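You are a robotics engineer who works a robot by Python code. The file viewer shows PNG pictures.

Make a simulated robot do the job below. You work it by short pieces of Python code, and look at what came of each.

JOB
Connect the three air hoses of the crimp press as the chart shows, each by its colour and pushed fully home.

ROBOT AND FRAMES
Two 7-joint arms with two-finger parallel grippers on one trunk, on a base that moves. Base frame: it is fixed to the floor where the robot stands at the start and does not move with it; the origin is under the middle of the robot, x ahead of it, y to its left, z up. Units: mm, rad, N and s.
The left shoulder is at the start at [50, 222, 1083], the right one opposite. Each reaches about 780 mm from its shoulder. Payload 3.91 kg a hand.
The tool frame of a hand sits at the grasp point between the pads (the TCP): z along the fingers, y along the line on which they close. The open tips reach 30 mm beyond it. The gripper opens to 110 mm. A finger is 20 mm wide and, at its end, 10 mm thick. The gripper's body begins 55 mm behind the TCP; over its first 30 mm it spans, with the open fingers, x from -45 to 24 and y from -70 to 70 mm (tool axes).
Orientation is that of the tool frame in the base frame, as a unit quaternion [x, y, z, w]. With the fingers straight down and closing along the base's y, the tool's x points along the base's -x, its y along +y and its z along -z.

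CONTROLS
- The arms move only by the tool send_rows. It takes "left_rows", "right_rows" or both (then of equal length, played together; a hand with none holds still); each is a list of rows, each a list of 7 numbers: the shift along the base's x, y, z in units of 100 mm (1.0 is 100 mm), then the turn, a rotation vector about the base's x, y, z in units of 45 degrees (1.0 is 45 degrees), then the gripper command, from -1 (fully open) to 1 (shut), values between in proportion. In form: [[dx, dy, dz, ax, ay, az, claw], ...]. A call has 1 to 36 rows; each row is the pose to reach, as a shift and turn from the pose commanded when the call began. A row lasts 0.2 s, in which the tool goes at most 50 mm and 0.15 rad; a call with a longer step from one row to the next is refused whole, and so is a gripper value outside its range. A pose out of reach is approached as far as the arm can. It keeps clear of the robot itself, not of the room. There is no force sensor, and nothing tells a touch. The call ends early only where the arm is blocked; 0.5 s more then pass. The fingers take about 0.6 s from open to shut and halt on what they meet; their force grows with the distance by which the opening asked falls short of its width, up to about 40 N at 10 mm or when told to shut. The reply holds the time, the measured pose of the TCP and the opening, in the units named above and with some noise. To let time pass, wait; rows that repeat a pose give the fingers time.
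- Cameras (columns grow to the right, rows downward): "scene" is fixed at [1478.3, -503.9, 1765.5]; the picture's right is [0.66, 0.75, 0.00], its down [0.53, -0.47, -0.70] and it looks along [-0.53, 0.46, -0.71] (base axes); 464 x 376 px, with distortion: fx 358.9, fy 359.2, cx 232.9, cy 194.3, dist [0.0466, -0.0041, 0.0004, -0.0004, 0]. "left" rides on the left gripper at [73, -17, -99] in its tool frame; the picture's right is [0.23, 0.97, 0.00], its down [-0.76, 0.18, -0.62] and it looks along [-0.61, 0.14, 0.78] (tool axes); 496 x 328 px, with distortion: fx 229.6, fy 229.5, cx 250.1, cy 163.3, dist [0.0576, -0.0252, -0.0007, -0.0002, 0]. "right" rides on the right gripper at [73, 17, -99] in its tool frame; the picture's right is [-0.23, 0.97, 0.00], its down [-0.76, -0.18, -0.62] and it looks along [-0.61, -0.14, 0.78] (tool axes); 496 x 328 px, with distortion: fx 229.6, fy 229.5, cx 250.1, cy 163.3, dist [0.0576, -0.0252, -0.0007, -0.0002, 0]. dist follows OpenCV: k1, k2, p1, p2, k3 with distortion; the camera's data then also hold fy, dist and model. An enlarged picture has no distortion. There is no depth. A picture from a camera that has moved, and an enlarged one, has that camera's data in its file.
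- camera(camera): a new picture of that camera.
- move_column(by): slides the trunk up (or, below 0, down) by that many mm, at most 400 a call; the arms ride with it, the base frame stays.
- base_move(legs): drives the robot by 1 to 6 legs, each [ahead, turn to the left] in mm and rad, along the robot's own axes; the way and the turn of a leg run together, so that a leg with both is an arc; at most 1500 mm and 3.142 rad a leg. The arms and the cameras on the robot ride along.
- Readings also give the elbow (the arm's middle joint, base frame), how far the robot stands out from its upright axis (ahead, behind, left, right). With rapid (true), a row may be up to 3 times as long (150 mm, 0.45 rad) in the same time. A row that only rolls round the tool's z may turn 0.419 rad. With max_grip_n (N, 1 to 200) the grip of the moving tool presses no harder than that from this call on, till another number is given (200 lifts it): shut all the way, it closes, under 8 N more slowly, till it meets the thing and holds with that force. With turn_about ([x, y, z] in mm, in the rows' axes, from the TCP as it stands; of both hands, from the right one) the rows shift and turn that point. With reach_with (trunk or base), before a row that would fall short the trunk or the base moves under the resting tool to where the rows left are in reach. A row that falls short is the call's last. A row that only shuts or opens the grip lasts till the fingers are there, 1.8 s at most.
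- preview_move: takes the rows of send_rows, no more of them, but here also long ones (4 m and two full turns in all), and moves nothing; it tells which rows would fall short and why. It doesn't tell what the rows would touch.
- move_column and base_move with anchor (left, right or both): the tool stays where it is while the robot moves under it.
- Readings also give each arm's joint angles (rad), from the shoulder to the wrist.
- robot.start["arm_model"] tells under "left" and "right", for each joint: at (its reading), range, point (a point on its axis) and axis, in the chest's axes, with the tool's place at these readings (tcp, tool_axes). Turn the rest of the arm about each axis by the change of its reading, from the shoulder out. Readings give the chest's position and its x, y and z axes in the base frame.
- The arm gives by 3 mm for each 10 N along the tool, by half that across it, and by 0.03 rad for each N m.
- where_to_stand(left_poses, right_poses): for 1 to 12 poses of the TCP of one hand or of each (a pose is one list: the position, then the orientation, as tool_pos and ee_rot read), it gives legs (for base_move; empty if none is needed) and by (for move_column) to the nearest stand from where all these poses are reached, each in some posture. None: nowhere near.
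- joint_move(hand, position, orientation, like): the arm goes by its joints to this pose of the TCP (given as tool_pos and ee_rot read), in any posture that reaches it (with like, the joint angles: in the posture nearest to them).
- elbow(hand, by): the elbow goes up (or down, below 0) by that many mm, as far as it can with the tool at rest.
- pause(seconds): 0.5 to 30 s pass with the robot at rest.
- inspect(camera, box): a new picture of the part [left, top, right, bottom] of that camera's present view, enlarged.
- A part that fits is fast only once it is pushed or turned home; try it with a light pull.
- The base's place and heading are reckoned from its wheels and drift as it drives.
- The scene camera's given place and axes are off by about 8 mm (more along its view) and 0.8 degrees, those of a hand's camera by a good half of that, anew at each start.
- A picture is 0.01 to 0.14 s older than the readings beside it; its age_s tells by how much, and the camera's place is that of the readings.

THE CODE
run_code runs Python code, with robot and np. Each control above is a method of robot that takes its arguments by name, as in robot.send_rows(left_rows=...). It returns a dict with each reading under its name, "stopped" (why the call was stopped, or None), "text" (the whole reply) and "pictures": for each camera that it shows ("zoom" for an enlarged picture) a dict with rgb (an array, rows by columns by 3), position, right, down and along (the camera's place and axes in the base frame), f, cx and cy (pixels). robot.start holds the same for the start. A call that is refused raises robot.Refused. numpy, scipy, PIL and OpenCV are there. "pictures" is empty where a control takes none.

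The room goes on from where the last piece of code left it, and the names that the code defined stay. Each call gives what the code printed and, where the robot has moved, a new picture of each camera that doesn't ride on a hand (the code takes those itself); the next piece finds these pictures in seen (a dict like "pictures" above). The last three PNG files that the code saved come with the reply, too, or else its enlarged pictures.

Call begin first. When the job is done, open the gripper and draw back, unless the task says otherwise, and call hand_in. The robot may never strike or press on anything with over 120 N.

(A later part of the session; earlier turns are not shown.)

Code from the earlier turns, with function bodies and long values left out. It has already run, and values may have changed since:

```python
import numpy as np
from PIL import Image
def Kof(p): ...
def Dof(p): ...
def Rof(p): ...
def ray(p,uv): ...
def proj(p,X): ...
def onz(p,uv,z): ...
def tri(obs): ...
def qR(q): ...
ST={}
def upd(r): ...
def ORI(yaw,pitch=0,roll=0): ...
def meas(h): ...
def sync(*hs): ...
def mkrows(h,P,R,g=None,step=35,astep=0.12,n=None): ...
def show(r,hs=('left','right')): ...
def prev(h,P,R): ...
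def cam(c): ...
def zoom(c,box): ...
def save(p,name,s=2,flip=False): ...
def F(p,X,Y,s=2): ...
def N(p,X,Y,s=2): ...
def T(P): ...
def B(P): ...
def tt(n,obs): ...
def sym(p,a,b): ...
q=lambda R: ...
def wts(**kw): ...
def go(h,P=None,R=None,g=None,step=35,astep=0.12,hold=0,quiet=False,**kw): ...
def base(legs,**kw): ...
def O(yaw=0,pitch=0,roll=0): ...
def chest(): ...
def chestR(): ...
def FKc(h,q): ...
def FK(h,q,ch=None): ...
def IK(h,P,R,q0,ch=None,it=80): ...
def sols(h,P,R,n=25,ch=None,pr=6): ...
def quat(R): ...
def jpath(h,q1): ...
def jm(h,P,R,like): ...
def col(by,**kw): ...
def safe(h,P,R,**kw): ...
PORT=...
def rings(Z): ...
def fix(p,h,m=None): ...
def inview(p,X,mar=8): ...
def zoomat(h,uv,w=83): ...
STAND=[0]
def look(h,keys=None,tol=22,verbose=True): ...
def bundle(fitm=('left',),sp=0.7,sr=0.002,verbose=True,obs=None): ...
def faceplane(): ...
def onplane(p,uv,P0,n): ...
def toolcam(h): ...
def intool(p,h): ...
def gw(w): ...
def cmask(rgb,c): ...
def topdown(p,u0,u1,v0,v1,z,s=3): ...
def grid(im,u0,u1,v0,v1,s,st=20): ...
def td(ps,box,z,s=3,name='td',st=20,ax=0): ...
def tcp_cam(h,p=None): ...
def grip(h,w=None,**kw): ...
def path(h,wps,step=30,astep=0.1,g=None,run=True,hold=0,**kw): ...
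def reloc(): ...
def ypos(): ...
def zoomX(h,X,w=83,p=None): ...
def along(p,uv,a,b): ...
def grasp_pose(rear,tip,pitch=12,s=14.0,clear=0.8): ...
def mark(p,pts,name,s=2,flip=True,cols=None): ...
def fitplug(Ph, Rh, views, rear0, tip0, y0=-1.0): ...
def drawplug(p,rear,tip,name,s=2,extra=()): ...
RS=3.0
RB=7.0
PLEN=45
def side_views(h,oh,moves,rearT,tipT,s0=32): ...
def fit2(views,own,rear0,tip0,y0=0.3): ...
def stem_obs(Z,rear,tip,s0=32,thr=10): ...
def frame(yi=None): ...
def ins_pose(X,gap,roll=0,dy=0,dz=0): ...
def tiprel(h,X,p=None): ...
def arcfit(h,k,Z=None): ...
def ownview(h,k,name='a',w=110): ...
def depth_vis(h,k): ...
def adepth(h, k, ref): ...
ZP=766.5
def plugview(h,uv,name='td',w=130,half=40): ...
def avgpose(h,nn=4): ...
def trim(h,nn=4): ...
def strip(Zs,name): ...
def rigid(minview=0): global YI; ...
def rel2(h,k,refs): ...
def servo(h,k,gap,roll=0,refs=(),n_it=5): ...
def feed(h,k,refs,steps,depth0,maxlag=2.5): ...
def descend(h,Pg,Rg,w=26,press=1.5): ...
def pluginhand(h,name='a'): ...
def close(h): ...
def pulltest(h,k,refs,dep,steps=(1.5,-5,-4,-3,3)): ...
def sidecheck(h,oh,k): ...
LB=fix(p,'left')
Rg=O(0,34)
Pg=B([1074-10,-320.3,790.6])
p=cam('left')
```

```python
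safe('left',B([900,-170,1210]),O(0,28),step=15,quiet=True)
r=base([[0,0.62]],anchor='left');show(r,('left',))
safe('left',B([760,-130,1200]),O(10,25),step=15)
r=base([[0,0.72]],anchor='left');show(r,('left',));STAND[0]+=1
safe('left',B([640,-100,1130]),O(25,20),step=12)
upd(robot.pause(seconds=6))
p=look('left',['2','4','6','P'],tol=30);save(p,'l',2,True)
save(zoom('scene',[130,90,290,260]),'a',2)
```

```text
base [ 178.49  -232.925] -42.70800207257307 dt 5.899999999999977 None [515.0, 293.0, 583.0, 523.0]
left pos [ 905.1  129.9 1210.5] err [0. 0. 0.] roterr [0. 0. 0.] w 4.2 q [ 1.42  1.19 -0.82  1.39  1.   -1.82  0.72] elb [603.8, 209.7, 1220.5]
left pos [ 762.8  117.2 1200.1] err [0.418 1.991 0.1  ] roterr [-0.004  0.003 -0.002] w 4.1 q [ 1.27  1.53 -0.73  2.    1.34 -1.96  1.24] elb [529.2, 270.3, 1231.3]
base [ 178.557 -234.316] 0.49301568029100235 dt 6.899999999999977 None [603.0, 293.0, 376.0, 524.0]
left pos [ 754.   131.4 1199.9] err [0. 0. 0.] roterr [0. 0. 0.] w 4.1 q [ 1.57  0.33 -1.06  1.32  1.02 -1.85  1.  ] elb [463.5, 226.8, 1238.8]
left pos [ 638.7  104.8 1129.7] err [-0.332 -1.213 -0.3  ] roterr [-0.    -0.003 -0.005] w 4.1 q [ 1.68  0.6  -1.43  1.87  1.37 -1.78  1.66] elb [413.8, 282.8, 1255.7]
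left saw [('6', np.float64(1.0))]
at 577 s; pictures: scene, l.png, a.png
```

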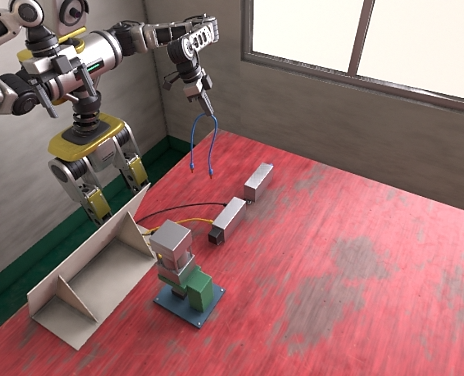

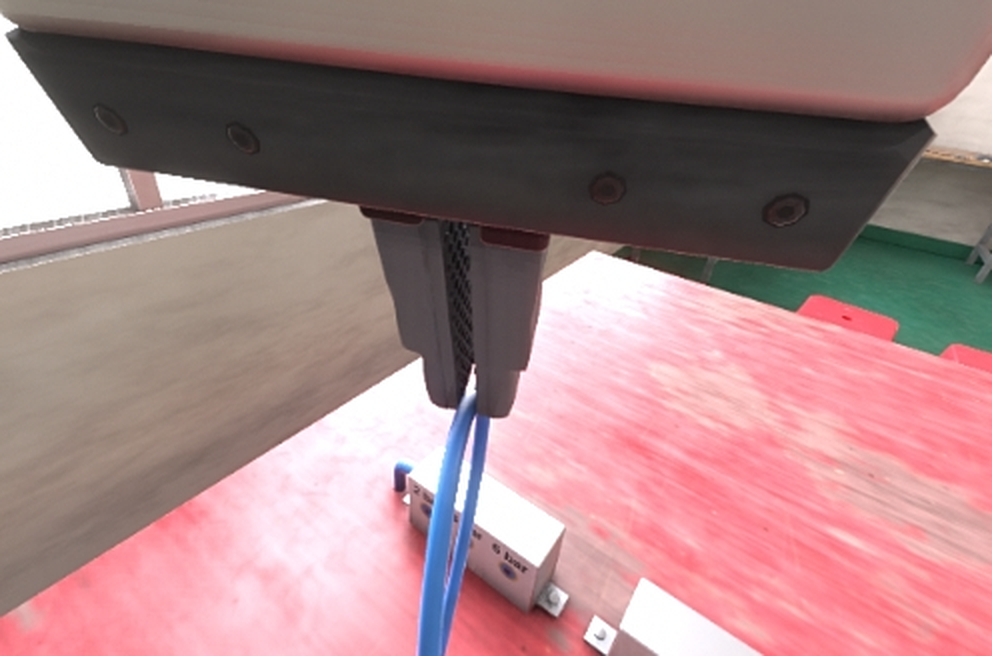

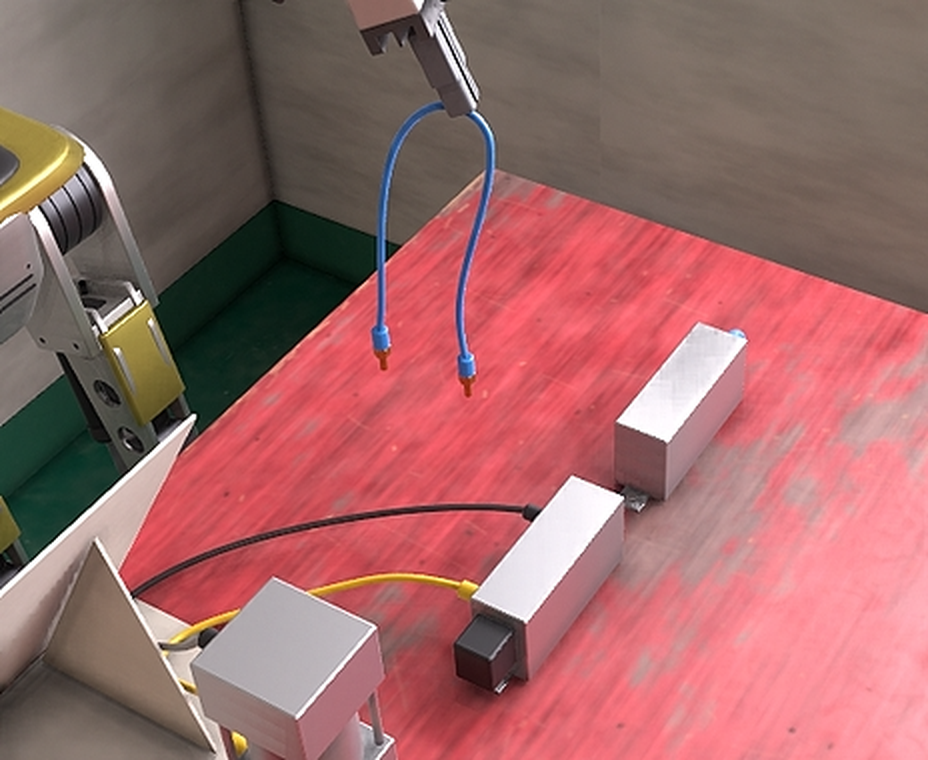

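```python
Rb=O(32,20)
path('left',[(B([660,-95,1070]),Rb),(B([650,-60,1035]),Rb),(B([620,20,965]),Rb)],step=9)
save(zoom('scene',[130,90,290,260]),'a',2)
path('left',[(B([570,100,880]),O(36,20)),(B([545,140,805]),O(36,20))],step=9)
save(zoom('scene',[130,90,290,260]),'b',2)
```

```text
left pos [580.6 214.2 965.7] err [-1.764  0.536  0.7  ] roterr [ 0.006 -0.003  0.001] w 4.1 q [ 1.35  0.97 -1.61  2.01  1.01 -1.45  1.66] elb [314.5, 339.2, 1189.6]
left pos [472.6 302.  805.1] err [-0.878 -2.045  0.1  ] roterr [-0.002  0.003 -0.001] w 4.1 q [ 1.06  1.22 -1.83  1.89  0.67 -0.95  1.72] elb [228.8, 349.1, 1158.6]
at 589 s; pictures: scene, a.png, b.png
```

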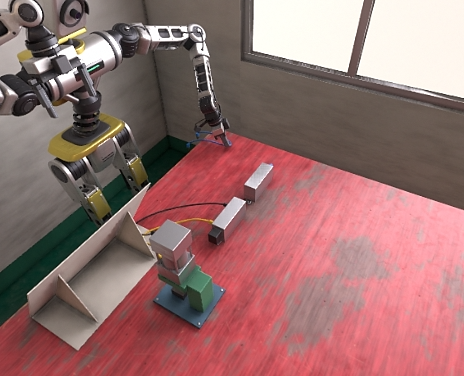

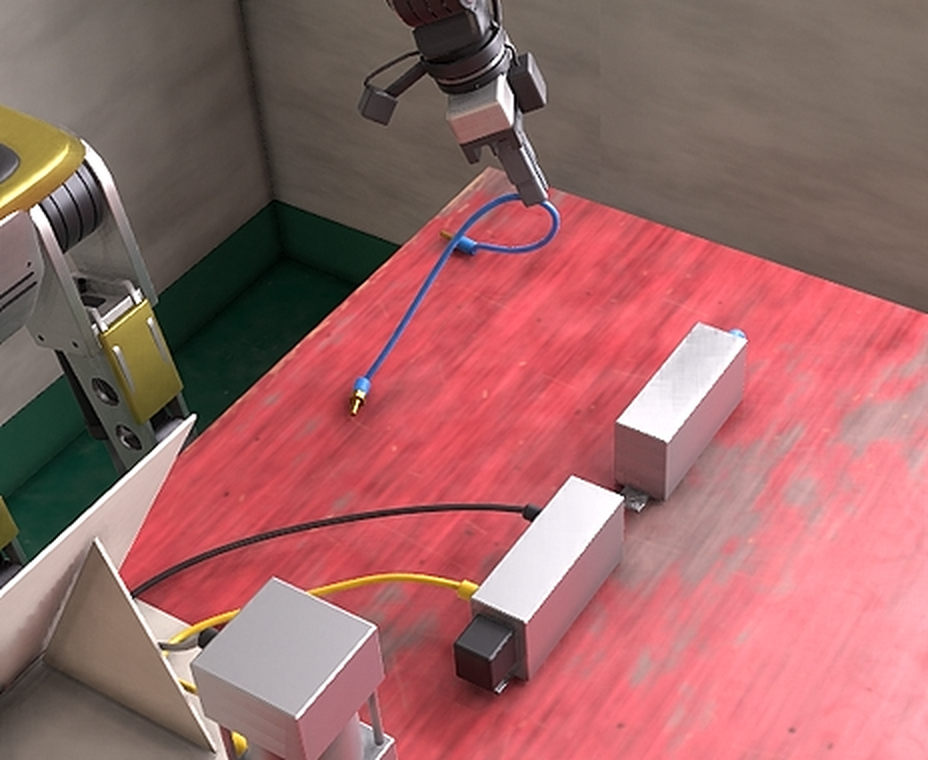

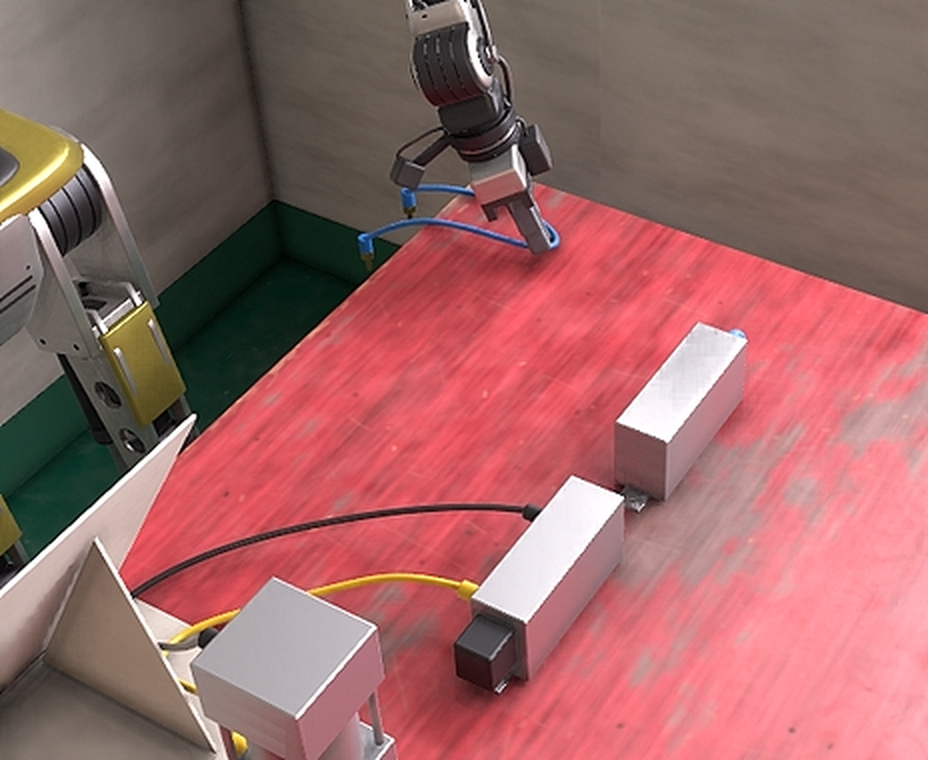

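```python
path('left',[(B([545,140,960]),O(36,20)),(B([610,160,990]),O(70,15)),(B([620,160,980]),O(92,10))],step=10,astep=0.07)
upd(robot.pause(seconds=2))
save(zoom('scene',[130,70,310,260]),'a',2);save(cam('left'),'l',2,True)
```

```text
left pos [538.8 346.8 979.6] err [ 0.395  0.217 -0.4  ] roterr [-0.001  0.001  0.004] w 4.1 q [ 1.41  1.15 -1.54  1.67  1.34 -1.55  2.14] elb [265.5, 354.8, 1199.9]
at 599 s; pictures: scene, a.png, l.png
```

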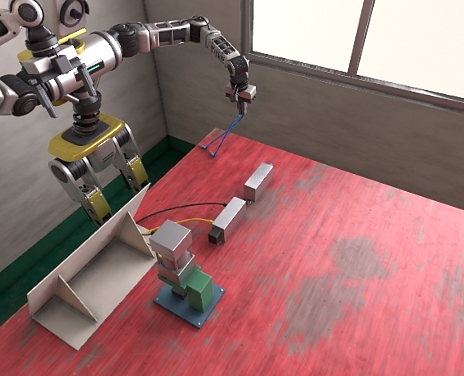

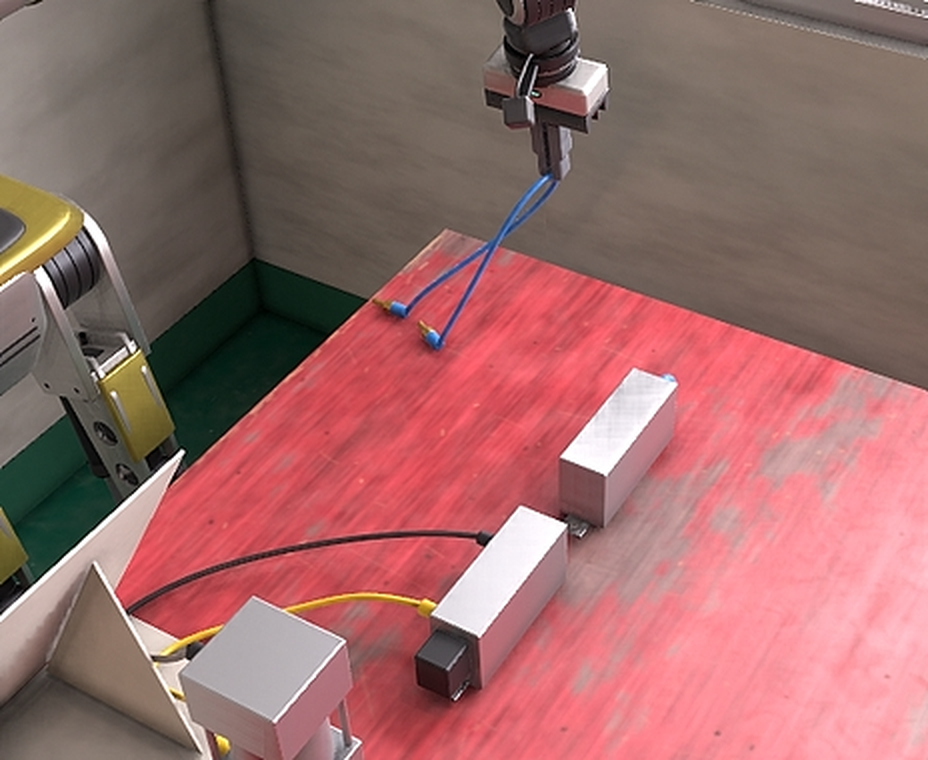

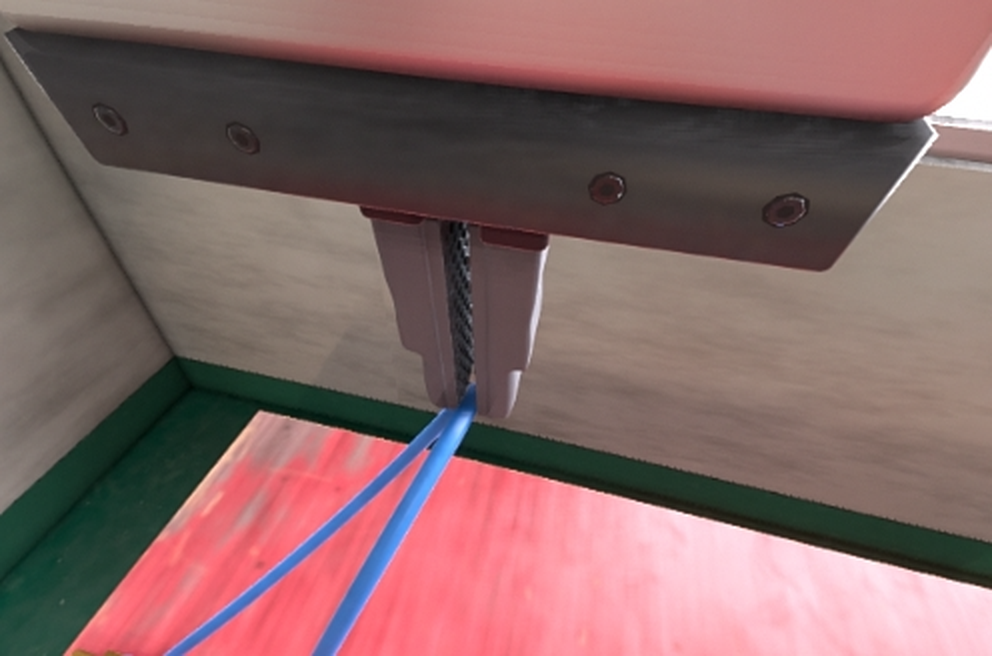

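```python
path('left',[(B([600,130,1090]),O(60,12)),(B([640,-20,1110]),O(20,15)),(B([655,-110,1110]),O(5,15))],step=12,astep=0.08)
upd(robot.pause(seconds=5))
Zs=[zoom('scene',[130,90,290,260])]
for P in [[655,-110,1065],[652,-75,1035],[648,-20,1000]]:
    go('left',B(P),O(5,15),step=7,quiet=True);Zs.append(zoom('scene',[130,90,290,260]))
def strip2(Zs,name):
    Image.fromarray(np.concatenate([np.concatenate([z['rgb'] for z in Zs[i:i+2]],1) for i in range(0,len(Zs),2)],0)).save(name+'.png')
strip2(Zs,'a')
```

```text
left pos [ 655.1  100.4 1109.3] err [-1.313 -0.828 -0.7  ] roterr [ 0.004 -0.006  0.004] w 4.1 q [ 1.63  0.61 -1.43  1.79  1.4  -1.66  1.25] elb [411.4, 284.7, 1244.1]
at 617 s; pictures: scene, a.png
```

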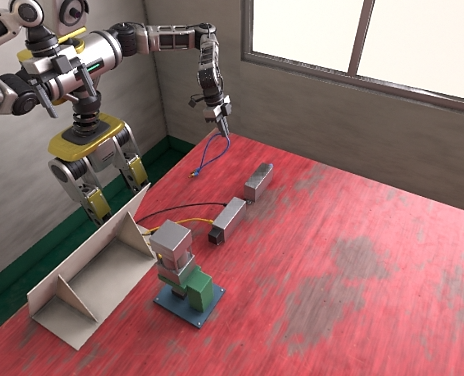

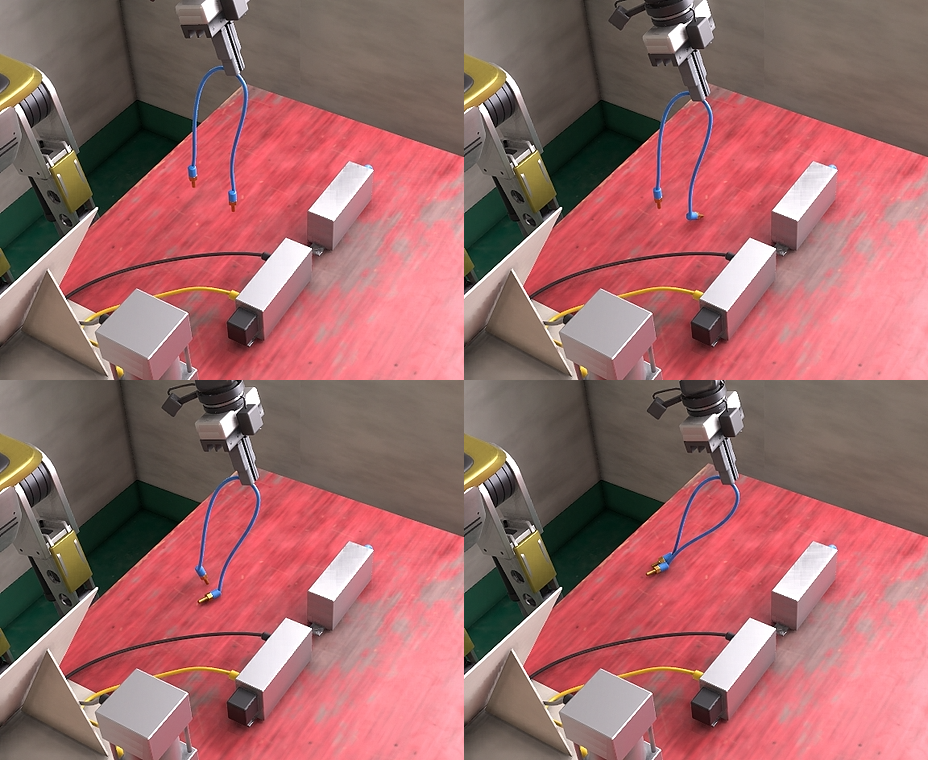

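```python
Rb=O(5,37)
path('left',[(B([630,-60,1100]),O(5,25)),(B([605,-120,1110]),Rb)],step=12,astep=0.08)
upd(robot.pause(seconds=5))
Zs=[zoom('scene',[130,90,290,260])]
for P in [[605,-115,1060],[603,-60,1020],[600,10,965]]:
    go('left',B(P),Rb,step=7,quiet=True);Zs.append(zoom('scene',[130,90,290,260]))
strip2(Zs,'a')
```

```text
left pos [ 613.    74.8 1109.5] err [ 0.918 -1.234 -0.5  ] roterr [-0.001  0.001  0.003] w 4.1 q [ 1.65  0.66 -1.51  2.23  1.04 -1.66  1.61] elb [401.3, 294.5, 1245.6]
at 634 s; pictures: scene, a.png
```

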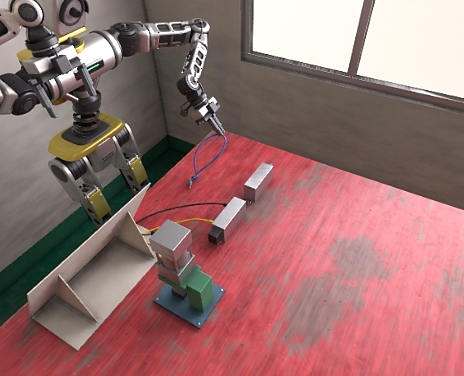

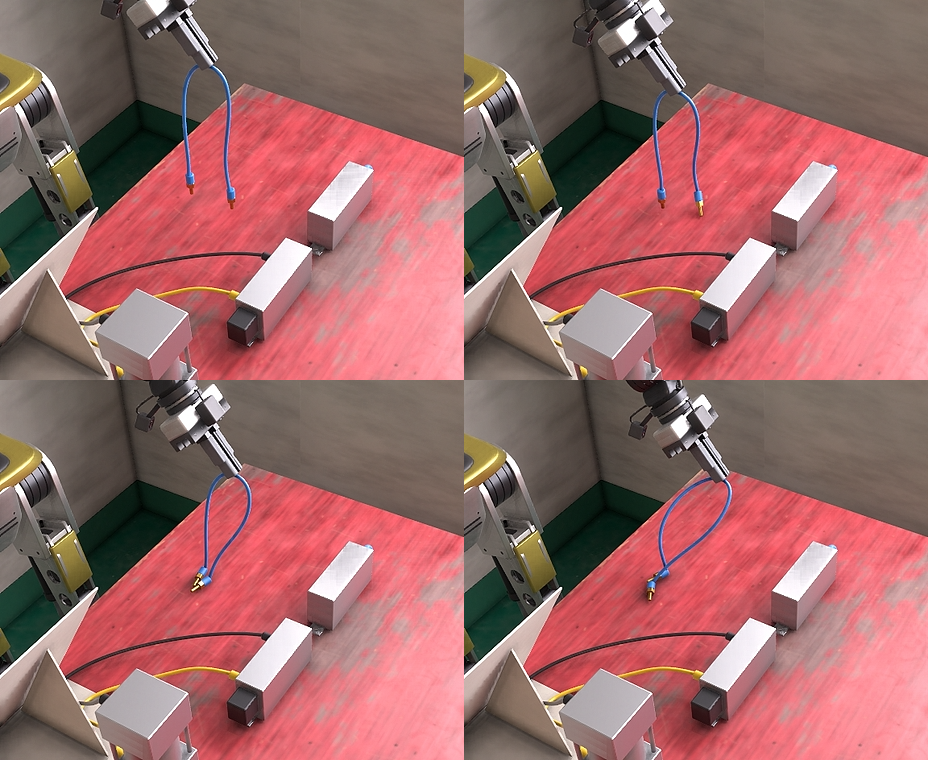

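```python
Zs=[]
for P,y in [([605,60,920],12),([605,105,870],18),([600,135,830],20),([598,150,800],20)]:
    go('left',B(P),O(y,37),step=7,astep=0.05,quiet=True);Zs.append(zoom('scene',[150,110,280,230]))
strip2(Zs,'a');print(ST['left_width'])
```

```text
4.3
at 642 s; pictures: scene, a.png
```

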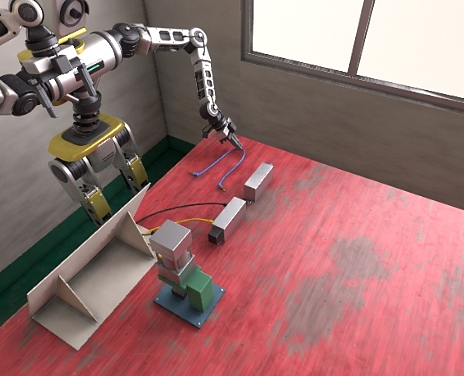

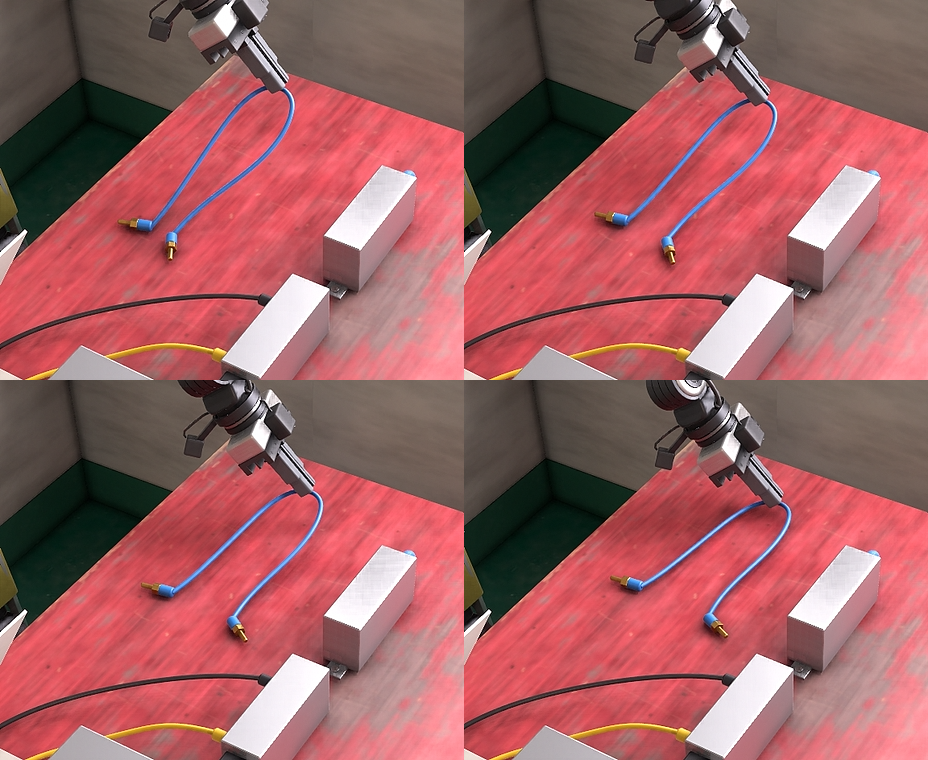

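```python
go('left',B([598,150,793]),O(20,37),step=4,quiet=True)
grip('left',26)
go('left',B([590,150,860]),O(20,30),step=14,quiet=True)
safe('left',B([600,-40,940]),O(0,8),g=-1)
p=look('left',['2','4','6','P'],tol=25);save(p,'l',2,True);LA=fix(p,'left')
Rz,t=reloc()
for k in PORT: PORT[k]=Rz@PORT[k]+t
td([LA],(440,820,-260,220),766,2)
```

```text
width 26.2 None
left pos [583.  150.6 941.3] err [0.785 0.182 1.3  ] roterr [ 0.004  0.002 -0.001] w 110.2 q [ 1.47  0.86 -1.77  1.95  1.27 -1.29  1.14] elb [350.3, 325.5, 1197.1]
left saw [('2', np.float64(2.2)), ('4', np.float64(2.0)), ('6', np.float64(1.8))]
rot 0.29596455658026033 shift [-2.565  0.795  0.   ] res 0.1869662869485751
at 647 s; pictures: scene, l.png, td.png
```

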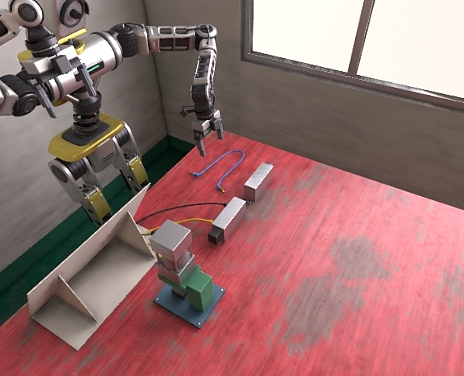

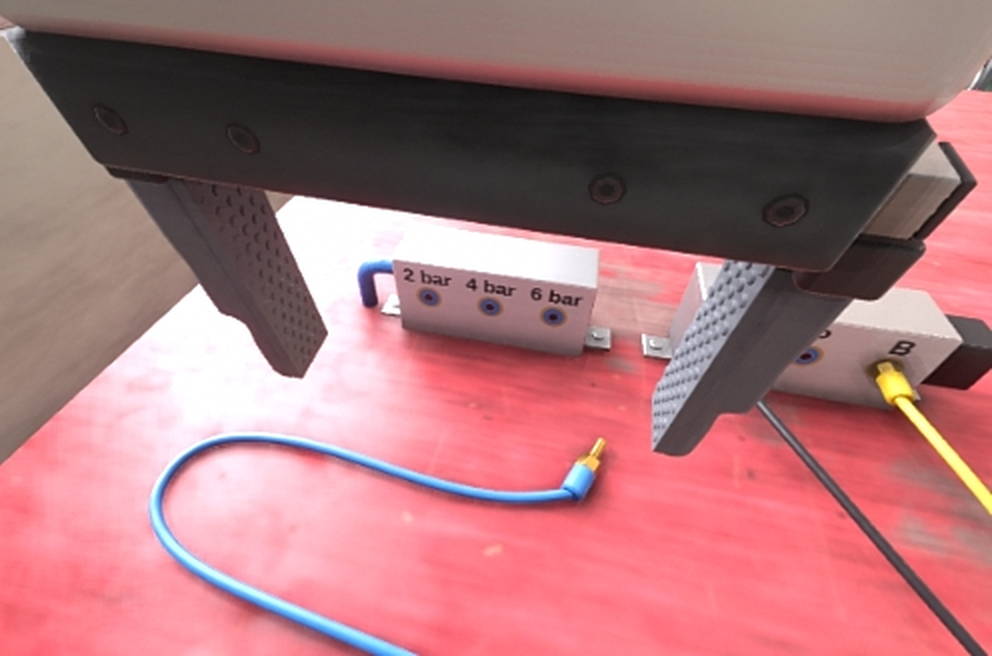

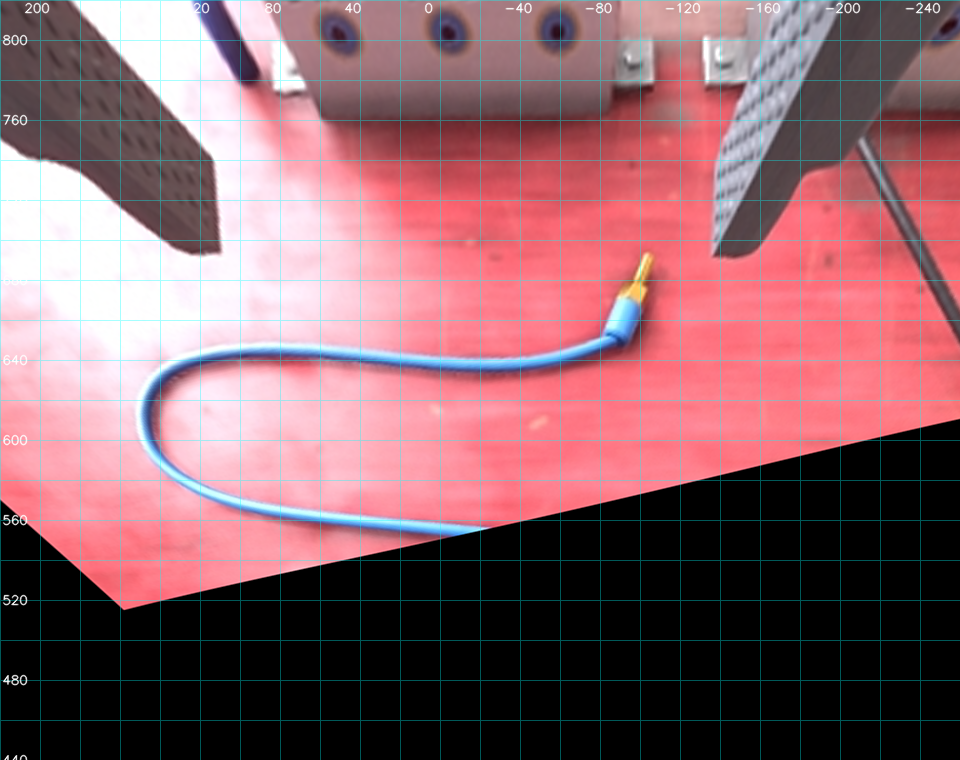

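```python
col(-70,anchor='left')
safe('left',B([660,-93,845]),O(-20,10),g=gw(50));look('left',['2','4','6','P'])
Z=plugview('left',(671,-96))
```

```text
chest [242.7, -166.2, 1159.6] None [460.0, 293.0, 503.0, 523.0]
left pos [655.3 118.  844.2] err [-0.522 -0.938 -0.8  ] roterr [-0.007  0.004 -0.001] w 50.0 q [ 1.39  0.63 -1.74  1.64  1.28 -1.18  0.73] elb [403.0, 287.7, 1111.2]
left saw [('2', np.float64(1.7))]
at 650 s; pictures: scene, td.png
```

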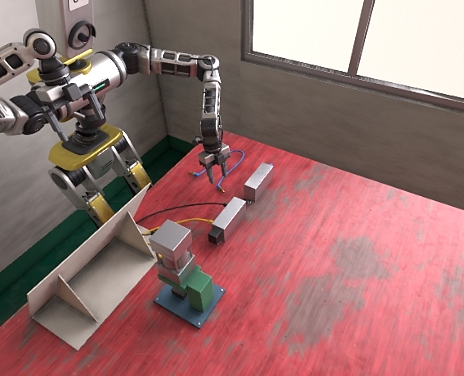

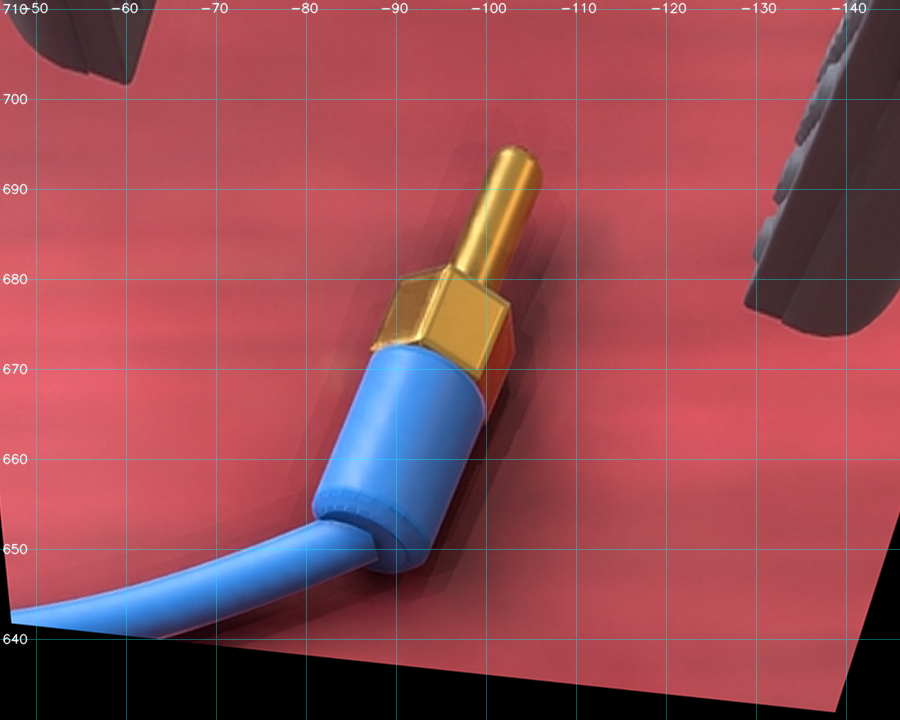

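```python
fr,ft=B([651,-87.3,ZP]),B([693.1,-103.5,ZP])
Pg,Rg,yw=grasp_pose(fr,ft,pitch=9,s=14.5,clear=0.)
descend('left',Pg,Rg,press=2.0)
rearT,tipT=pluginhand('left');print(rearT,tipT)
```

```text
offset [ 1.207 -0.994  0.138] [1.611 0.19  3.343]
6 [-1.784  0.484  5.414]
2 [-0.235 -0.203  1.503]
-2.0 [-0.936 -0.015 -0.884]
[13.628 -0.    23.351] [-30.818  -0.     30.39 ]
at 654 s; pictures: scene, a.png
```

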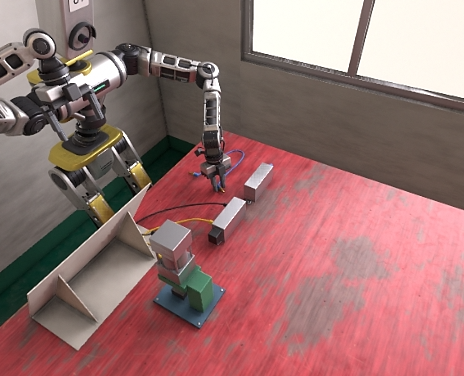

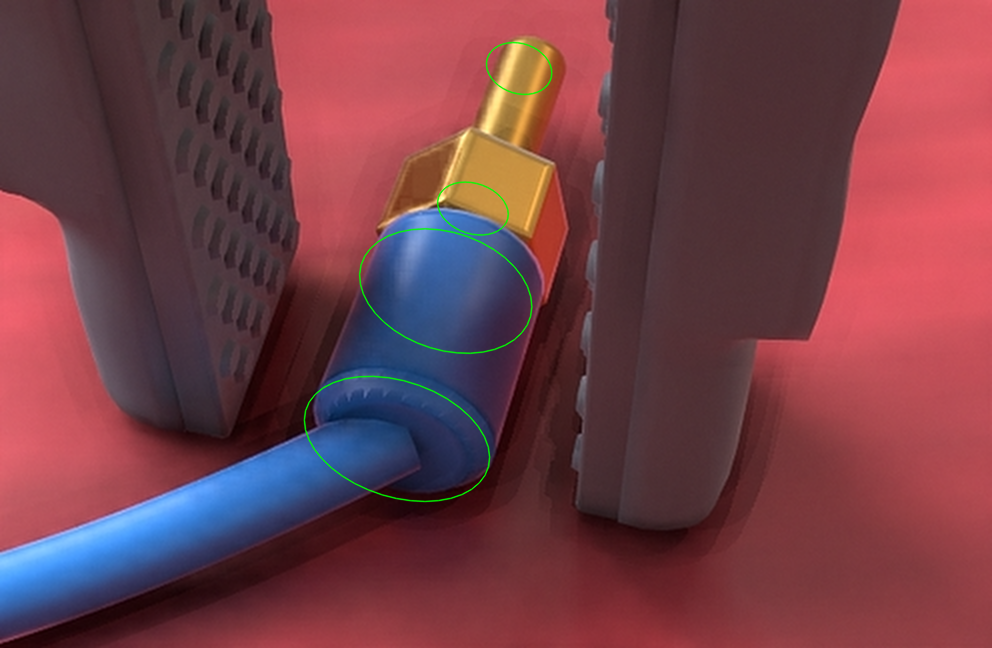

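```python
close('left')
safe('left',B([690,-90,880]),O(-45,9),step=10,quiet=True)
safe('right',B([520,-280,1100]),O(30,30),quiet=True)
SV=side_views('left','right',[('right',B([575,-190,915]),O(42,36)),('left',B([690,-85,890]),O(-48,9)),('right',B([580,-185,905]),O(46,38)),('left',B([690,-90,895]),O(-43,9)),('right',B([578,-188,920]),O(48,35)),('left',B([688,-90,885]),O(-45,9))],rearT,tipT)
r_,t_=fit2(SV,[],rearT,tipT)
Z,Ph_,Rh_,_=SV[-1];drawplug(Z,Ph_+Rh_@r_,Ph_+Rh_@t_,'b')
Ph,Rh=tcp_cam('left');ZLt=intool(zoomX('left',Ph+Rh@(tipT+rearT)/2,110),'left');drawplug(ZLt,r_,t_,'c');print(ST['left_width'])
```

```text
width 13.8 None
width 13.5 None
13.5
13.5
  n 7 [ 5.7  5.5  5.5  5.5  5.5  5.5 45.6]
  n 7 [ 6.4  5.5  5.5  5.5  5.5  5.5 45.4]
  n 7 [ 5.5  5.5  5.5  5.5  5.5  5.5 45.3]
  n 7 [ 5.5  5.5  5.5  5.5  5.5  5.5 45.6]
  n 7 [ 5.5  5.5  5.5  5.5  5.5  5.5 45.5]
  n 7 [ 5.5  5.5  5.5  5.5  5.5  5.5 45.4]
rear [10.219  0.659 24.314] tip [-34.234   0.929  31.304] pitch 8.9 yaw 0.3 maxres 1.9
shifts [[0.1, 0.2, -0.4], [1.2, 0.6, -1.1], [0.1, 0.1, -0.4], [-0.3, -0.1, 0.0], [-0.6, -0.4, 0.7], [-0.4, -0.5, 1.1]]
13.5
at 668 s; pictures: scene, a.png, b.png, c.png
```

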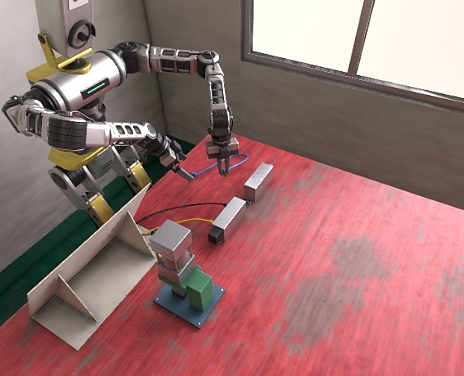

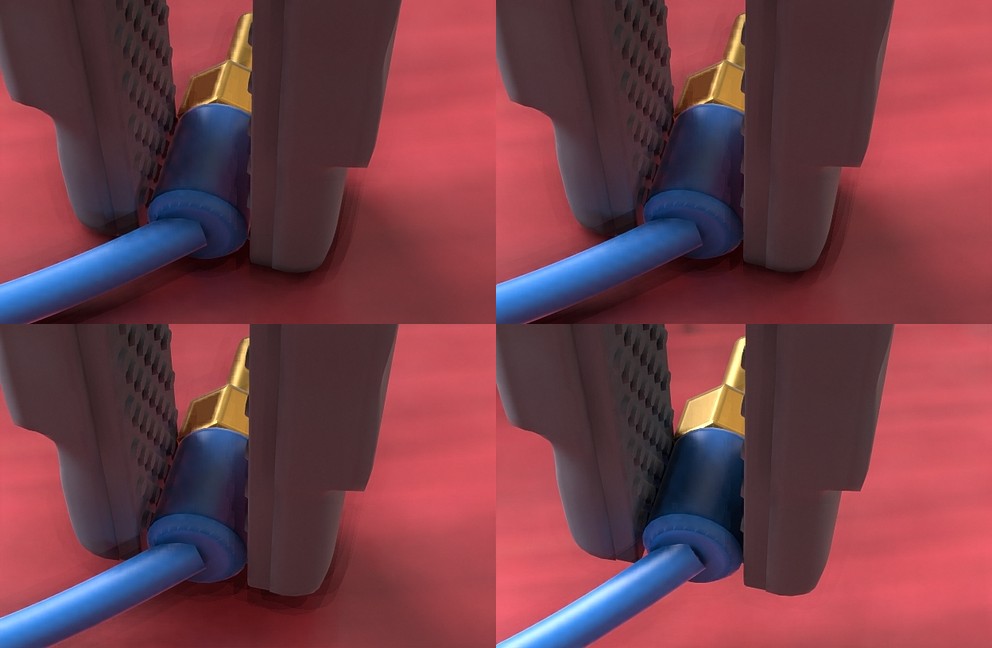

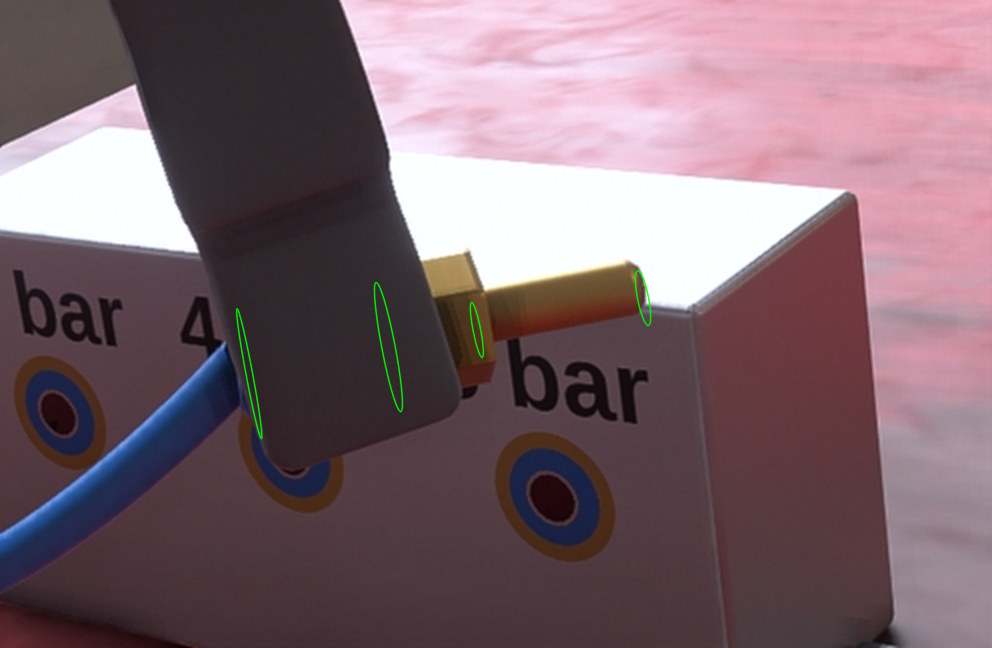

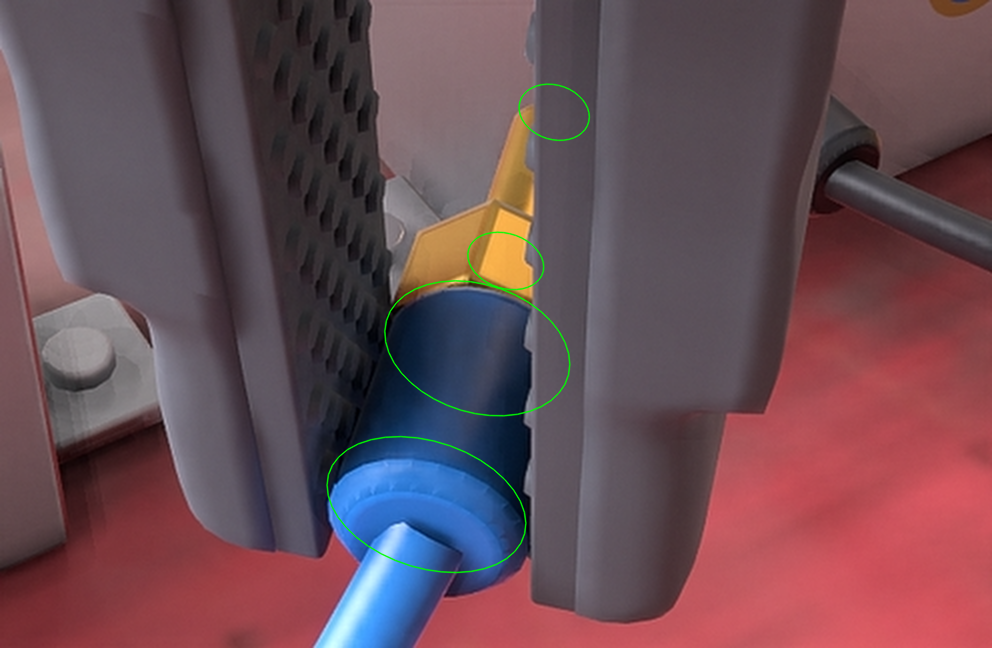

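```python
own=[(ZLt,'e',491,196,RS),(ZLt,'e',517,120,RS),(ZLt,'e',340,478,RB),(ZLt,'e',390,322,RB)]+[(ZLt,'p',428,528,1.2)]*6+[(ZLt,'p',551,133,PLEN-0.6)]*3
rearT,tipT=fit2(SV,own,r_,t_);drawplug(ZLt,rearT,tipT,'c')
safe('right',B([500,-300,1080]),O(30,30),quiet=True)
P,R=ins_pose(PORT['4'],60,dy=-40,dz=45);safe('left',P,R,step=10,quiet=True);look('left',['2','4','6','P'])
P,R=ins_pose(PORT['4'],35,dy=-15,dz=15);safe('left',P,R,step=10,quiet=True);look('left',['2','4','6','P'])
P,R=ins_pose(PORT['4'],14);safe('left',P,R,step=10,hold=1,quiet=True);look('left',['2','6','P'])
rigid()
e=servo('left','4',3.5,0,['2','6'],n_it=7)
ownview('left','4');save(cam('left'),'l',2,True)
```

```text
rear [11.233  0.183 24.972] tip [-33.223   0.814  31.917] pitch 8.9 yaw 0.8 maxres 3.5
shifts [[1.0, 0.1, 0.3], [2.1, 0.4, -0.4], [1.0, 0.0, 0.3], [0.6, -0.1, 0.7], [0.4, -0.5, 1.4], [0.5, -0.7, 1.8]]
left saw [('P', np.float64(1.4))]
left saw [('6', np.float64(0.6))]
left saw [('6', np.float64(1.1))]
shift [ 1.439 -0.064  0.203] rot mrad 1.4 YI 0.99 maxres 0.8 {'4': [768.9, -10.8, 798.8], 'A': [772.1, -182.5, 798.4], 'P': [772.8, -230.6, 798.4], 'UP': [778.8, -531.5, 899.2], 'DOWN': [778.7, -531.5, 1009.6]}
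tip [-16.51   0.49  -1.54] => [-16.42   1.4   -1.25] ang [-0.7   0.23] [('4', 16), ('6', 120)]
tip [-2.59 -1.27 -0.06] => [-2.98 -0.24  0.37] ang [-0.27  0.31] [('4', 44), ('2', 47), ('6', 120)]
tip [-4.35  0.56  0.22] => [-3.91  0.59  0.31] ang [ 0.26 -0.36] [('4', 33), ('2', 27), ('6', 120)]
tip [-2.83 -0.25 -0.47] => [-2.99 -0.28  0.01] ang [ 0.16 -0.44] [('4', 38), ('2', 39), ('6', 120)]
at 677 s; pictures: scene, c.png, a.png, l.png
```

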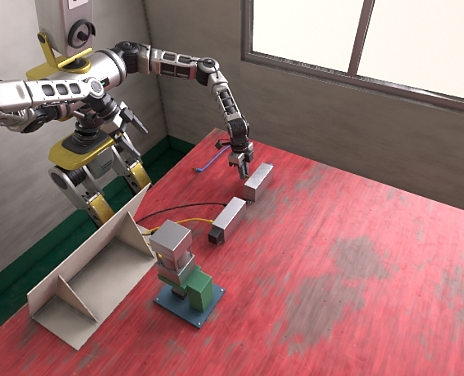

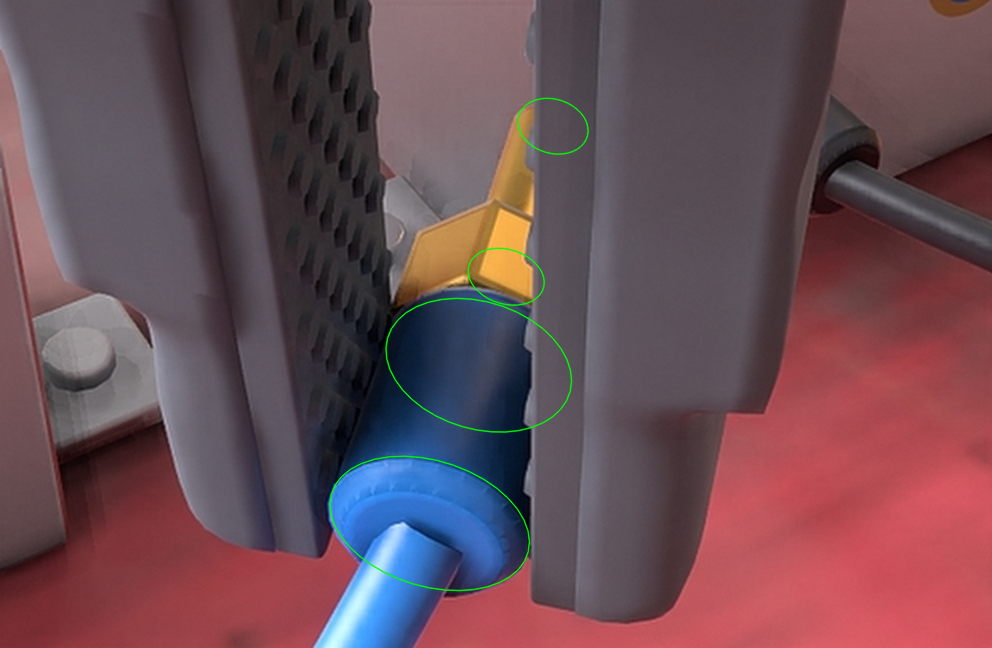

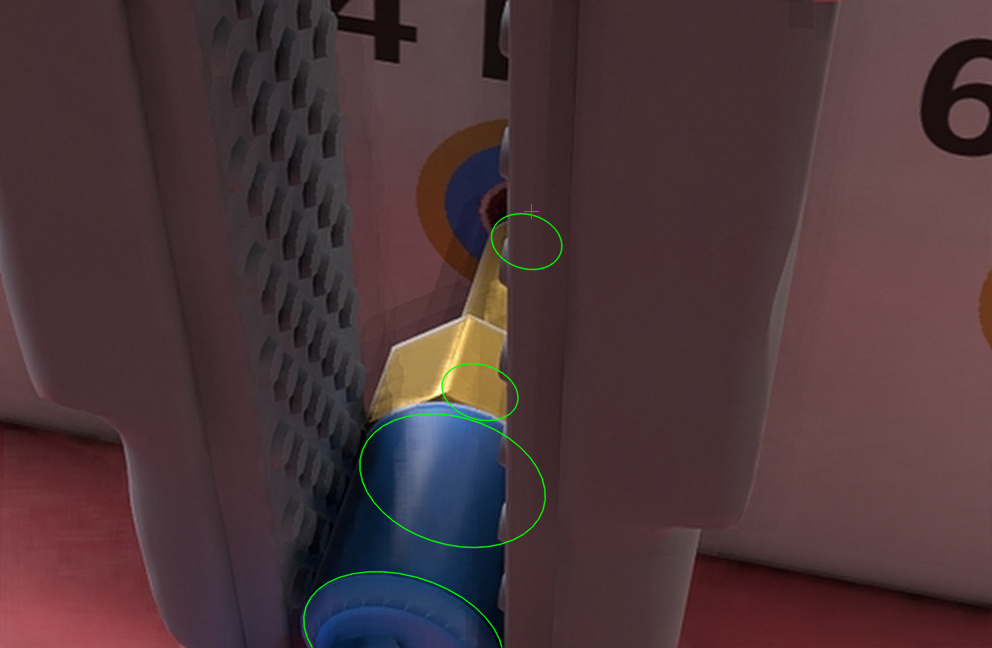

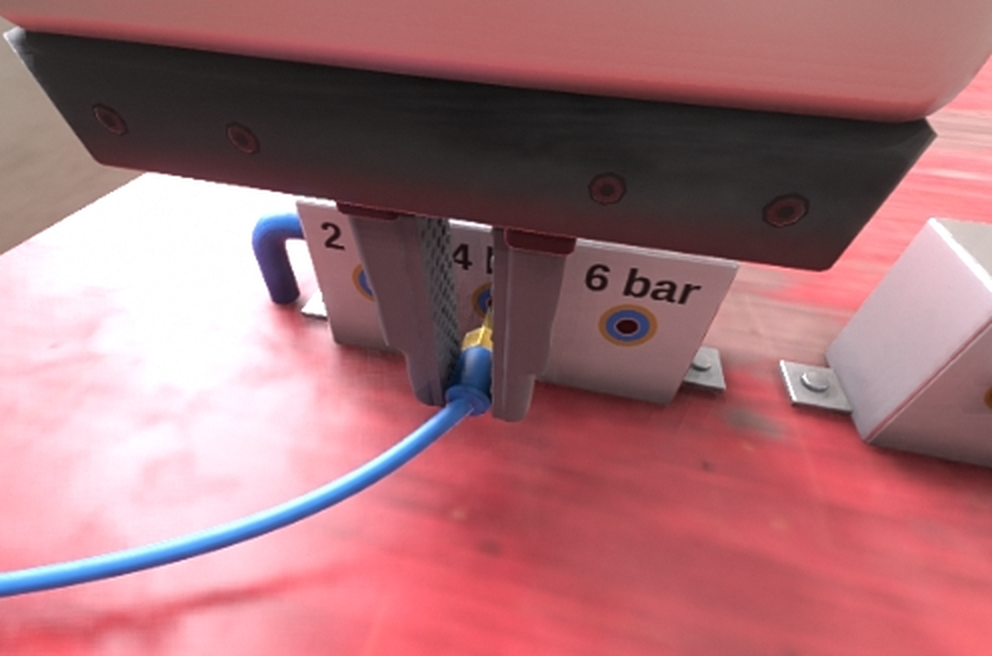

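```python
dep=feed('left','4',['6','2'],[2.5,2,2,2,2],e[0],3.0)
e2=rel2('left','4',['6','2'])[0]
if e2[0]>3:
    dep=feed('left','4',['6','2'],[2]*9,dep,9)
ownview('left','4');
```

```text
cmd -0.5 tip [-1.  -0.1 -0. ] lag 0.5 adepth -0.9 ang [-0.17 -0.14] w 13.5
cmd 1.5 tip [1.2 0.  0.1] lag 0.4 adepth 1.47 ang [ 0.03 -0.22] w 13.5
cmd 3.5 tip [ 3.2  0.1 -0.8] lag 0.3 adepth 2.64 ang [ 0.07 -0.33] w 13.5
cmd 5.5 tip [ 5.4  0.2 -0.8] lag 0.2 adepth 4.8 ang [ 0.   -0.29] w 13.5
cmd 7.5 tip [ 6.4  0.1 -0.5] lag 1.1 adepth 6.17 ang [-0.   -0.32] w 13.5
cmd 9.5 tip [ 7.6  0.3 -1. ] lag 1.9 adepth 6.87 ang [ 0.08 -0.48] w 13.5
cmd 11.5 tip [ 9.5  0.2 -0.8] lag 2.0 adepth 8.98 ang [ 0.04 -0.43] w 13.5
cmd 13.5 tip [11.6  0.2 -0.8] lag 1.9 adepth 11.16 ang [-0.15 -0.41] w 13.5
cmd 15.5 tip [12.7  0.1 -0.8] lag 2.8 adepth 12.31 ang [-0.06 -0.48] w 13.5
cmd 17.5 tip [13.4  0.2 -0.9] lag 4.1 adepth 12.84 ang [-0.04 -0.69] w 13.5
cmd 19.5 tip [14.1  0.1 -0.7] lag 5.4 adepth 13.71 ang [-0.06 -0.89] w 13.5
cmd 21.5 tip [15.   0.3 -1.2] lag 6.5 adepth 14.27 ang [-0.08 -1.08] w 13.5
cmd 23.5 tip [17.5  0.2 -1.1] lag 6.0 adepth 16.93 ang [-0.12 -1.15] w 13.5
cmd 25.5 tip [18.9  0.3 -0.9] lag 6.6 adepth 18.45 ang [-0.05 -1.17] w 13.5
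at 687 s; pictures: scene, a.png
```

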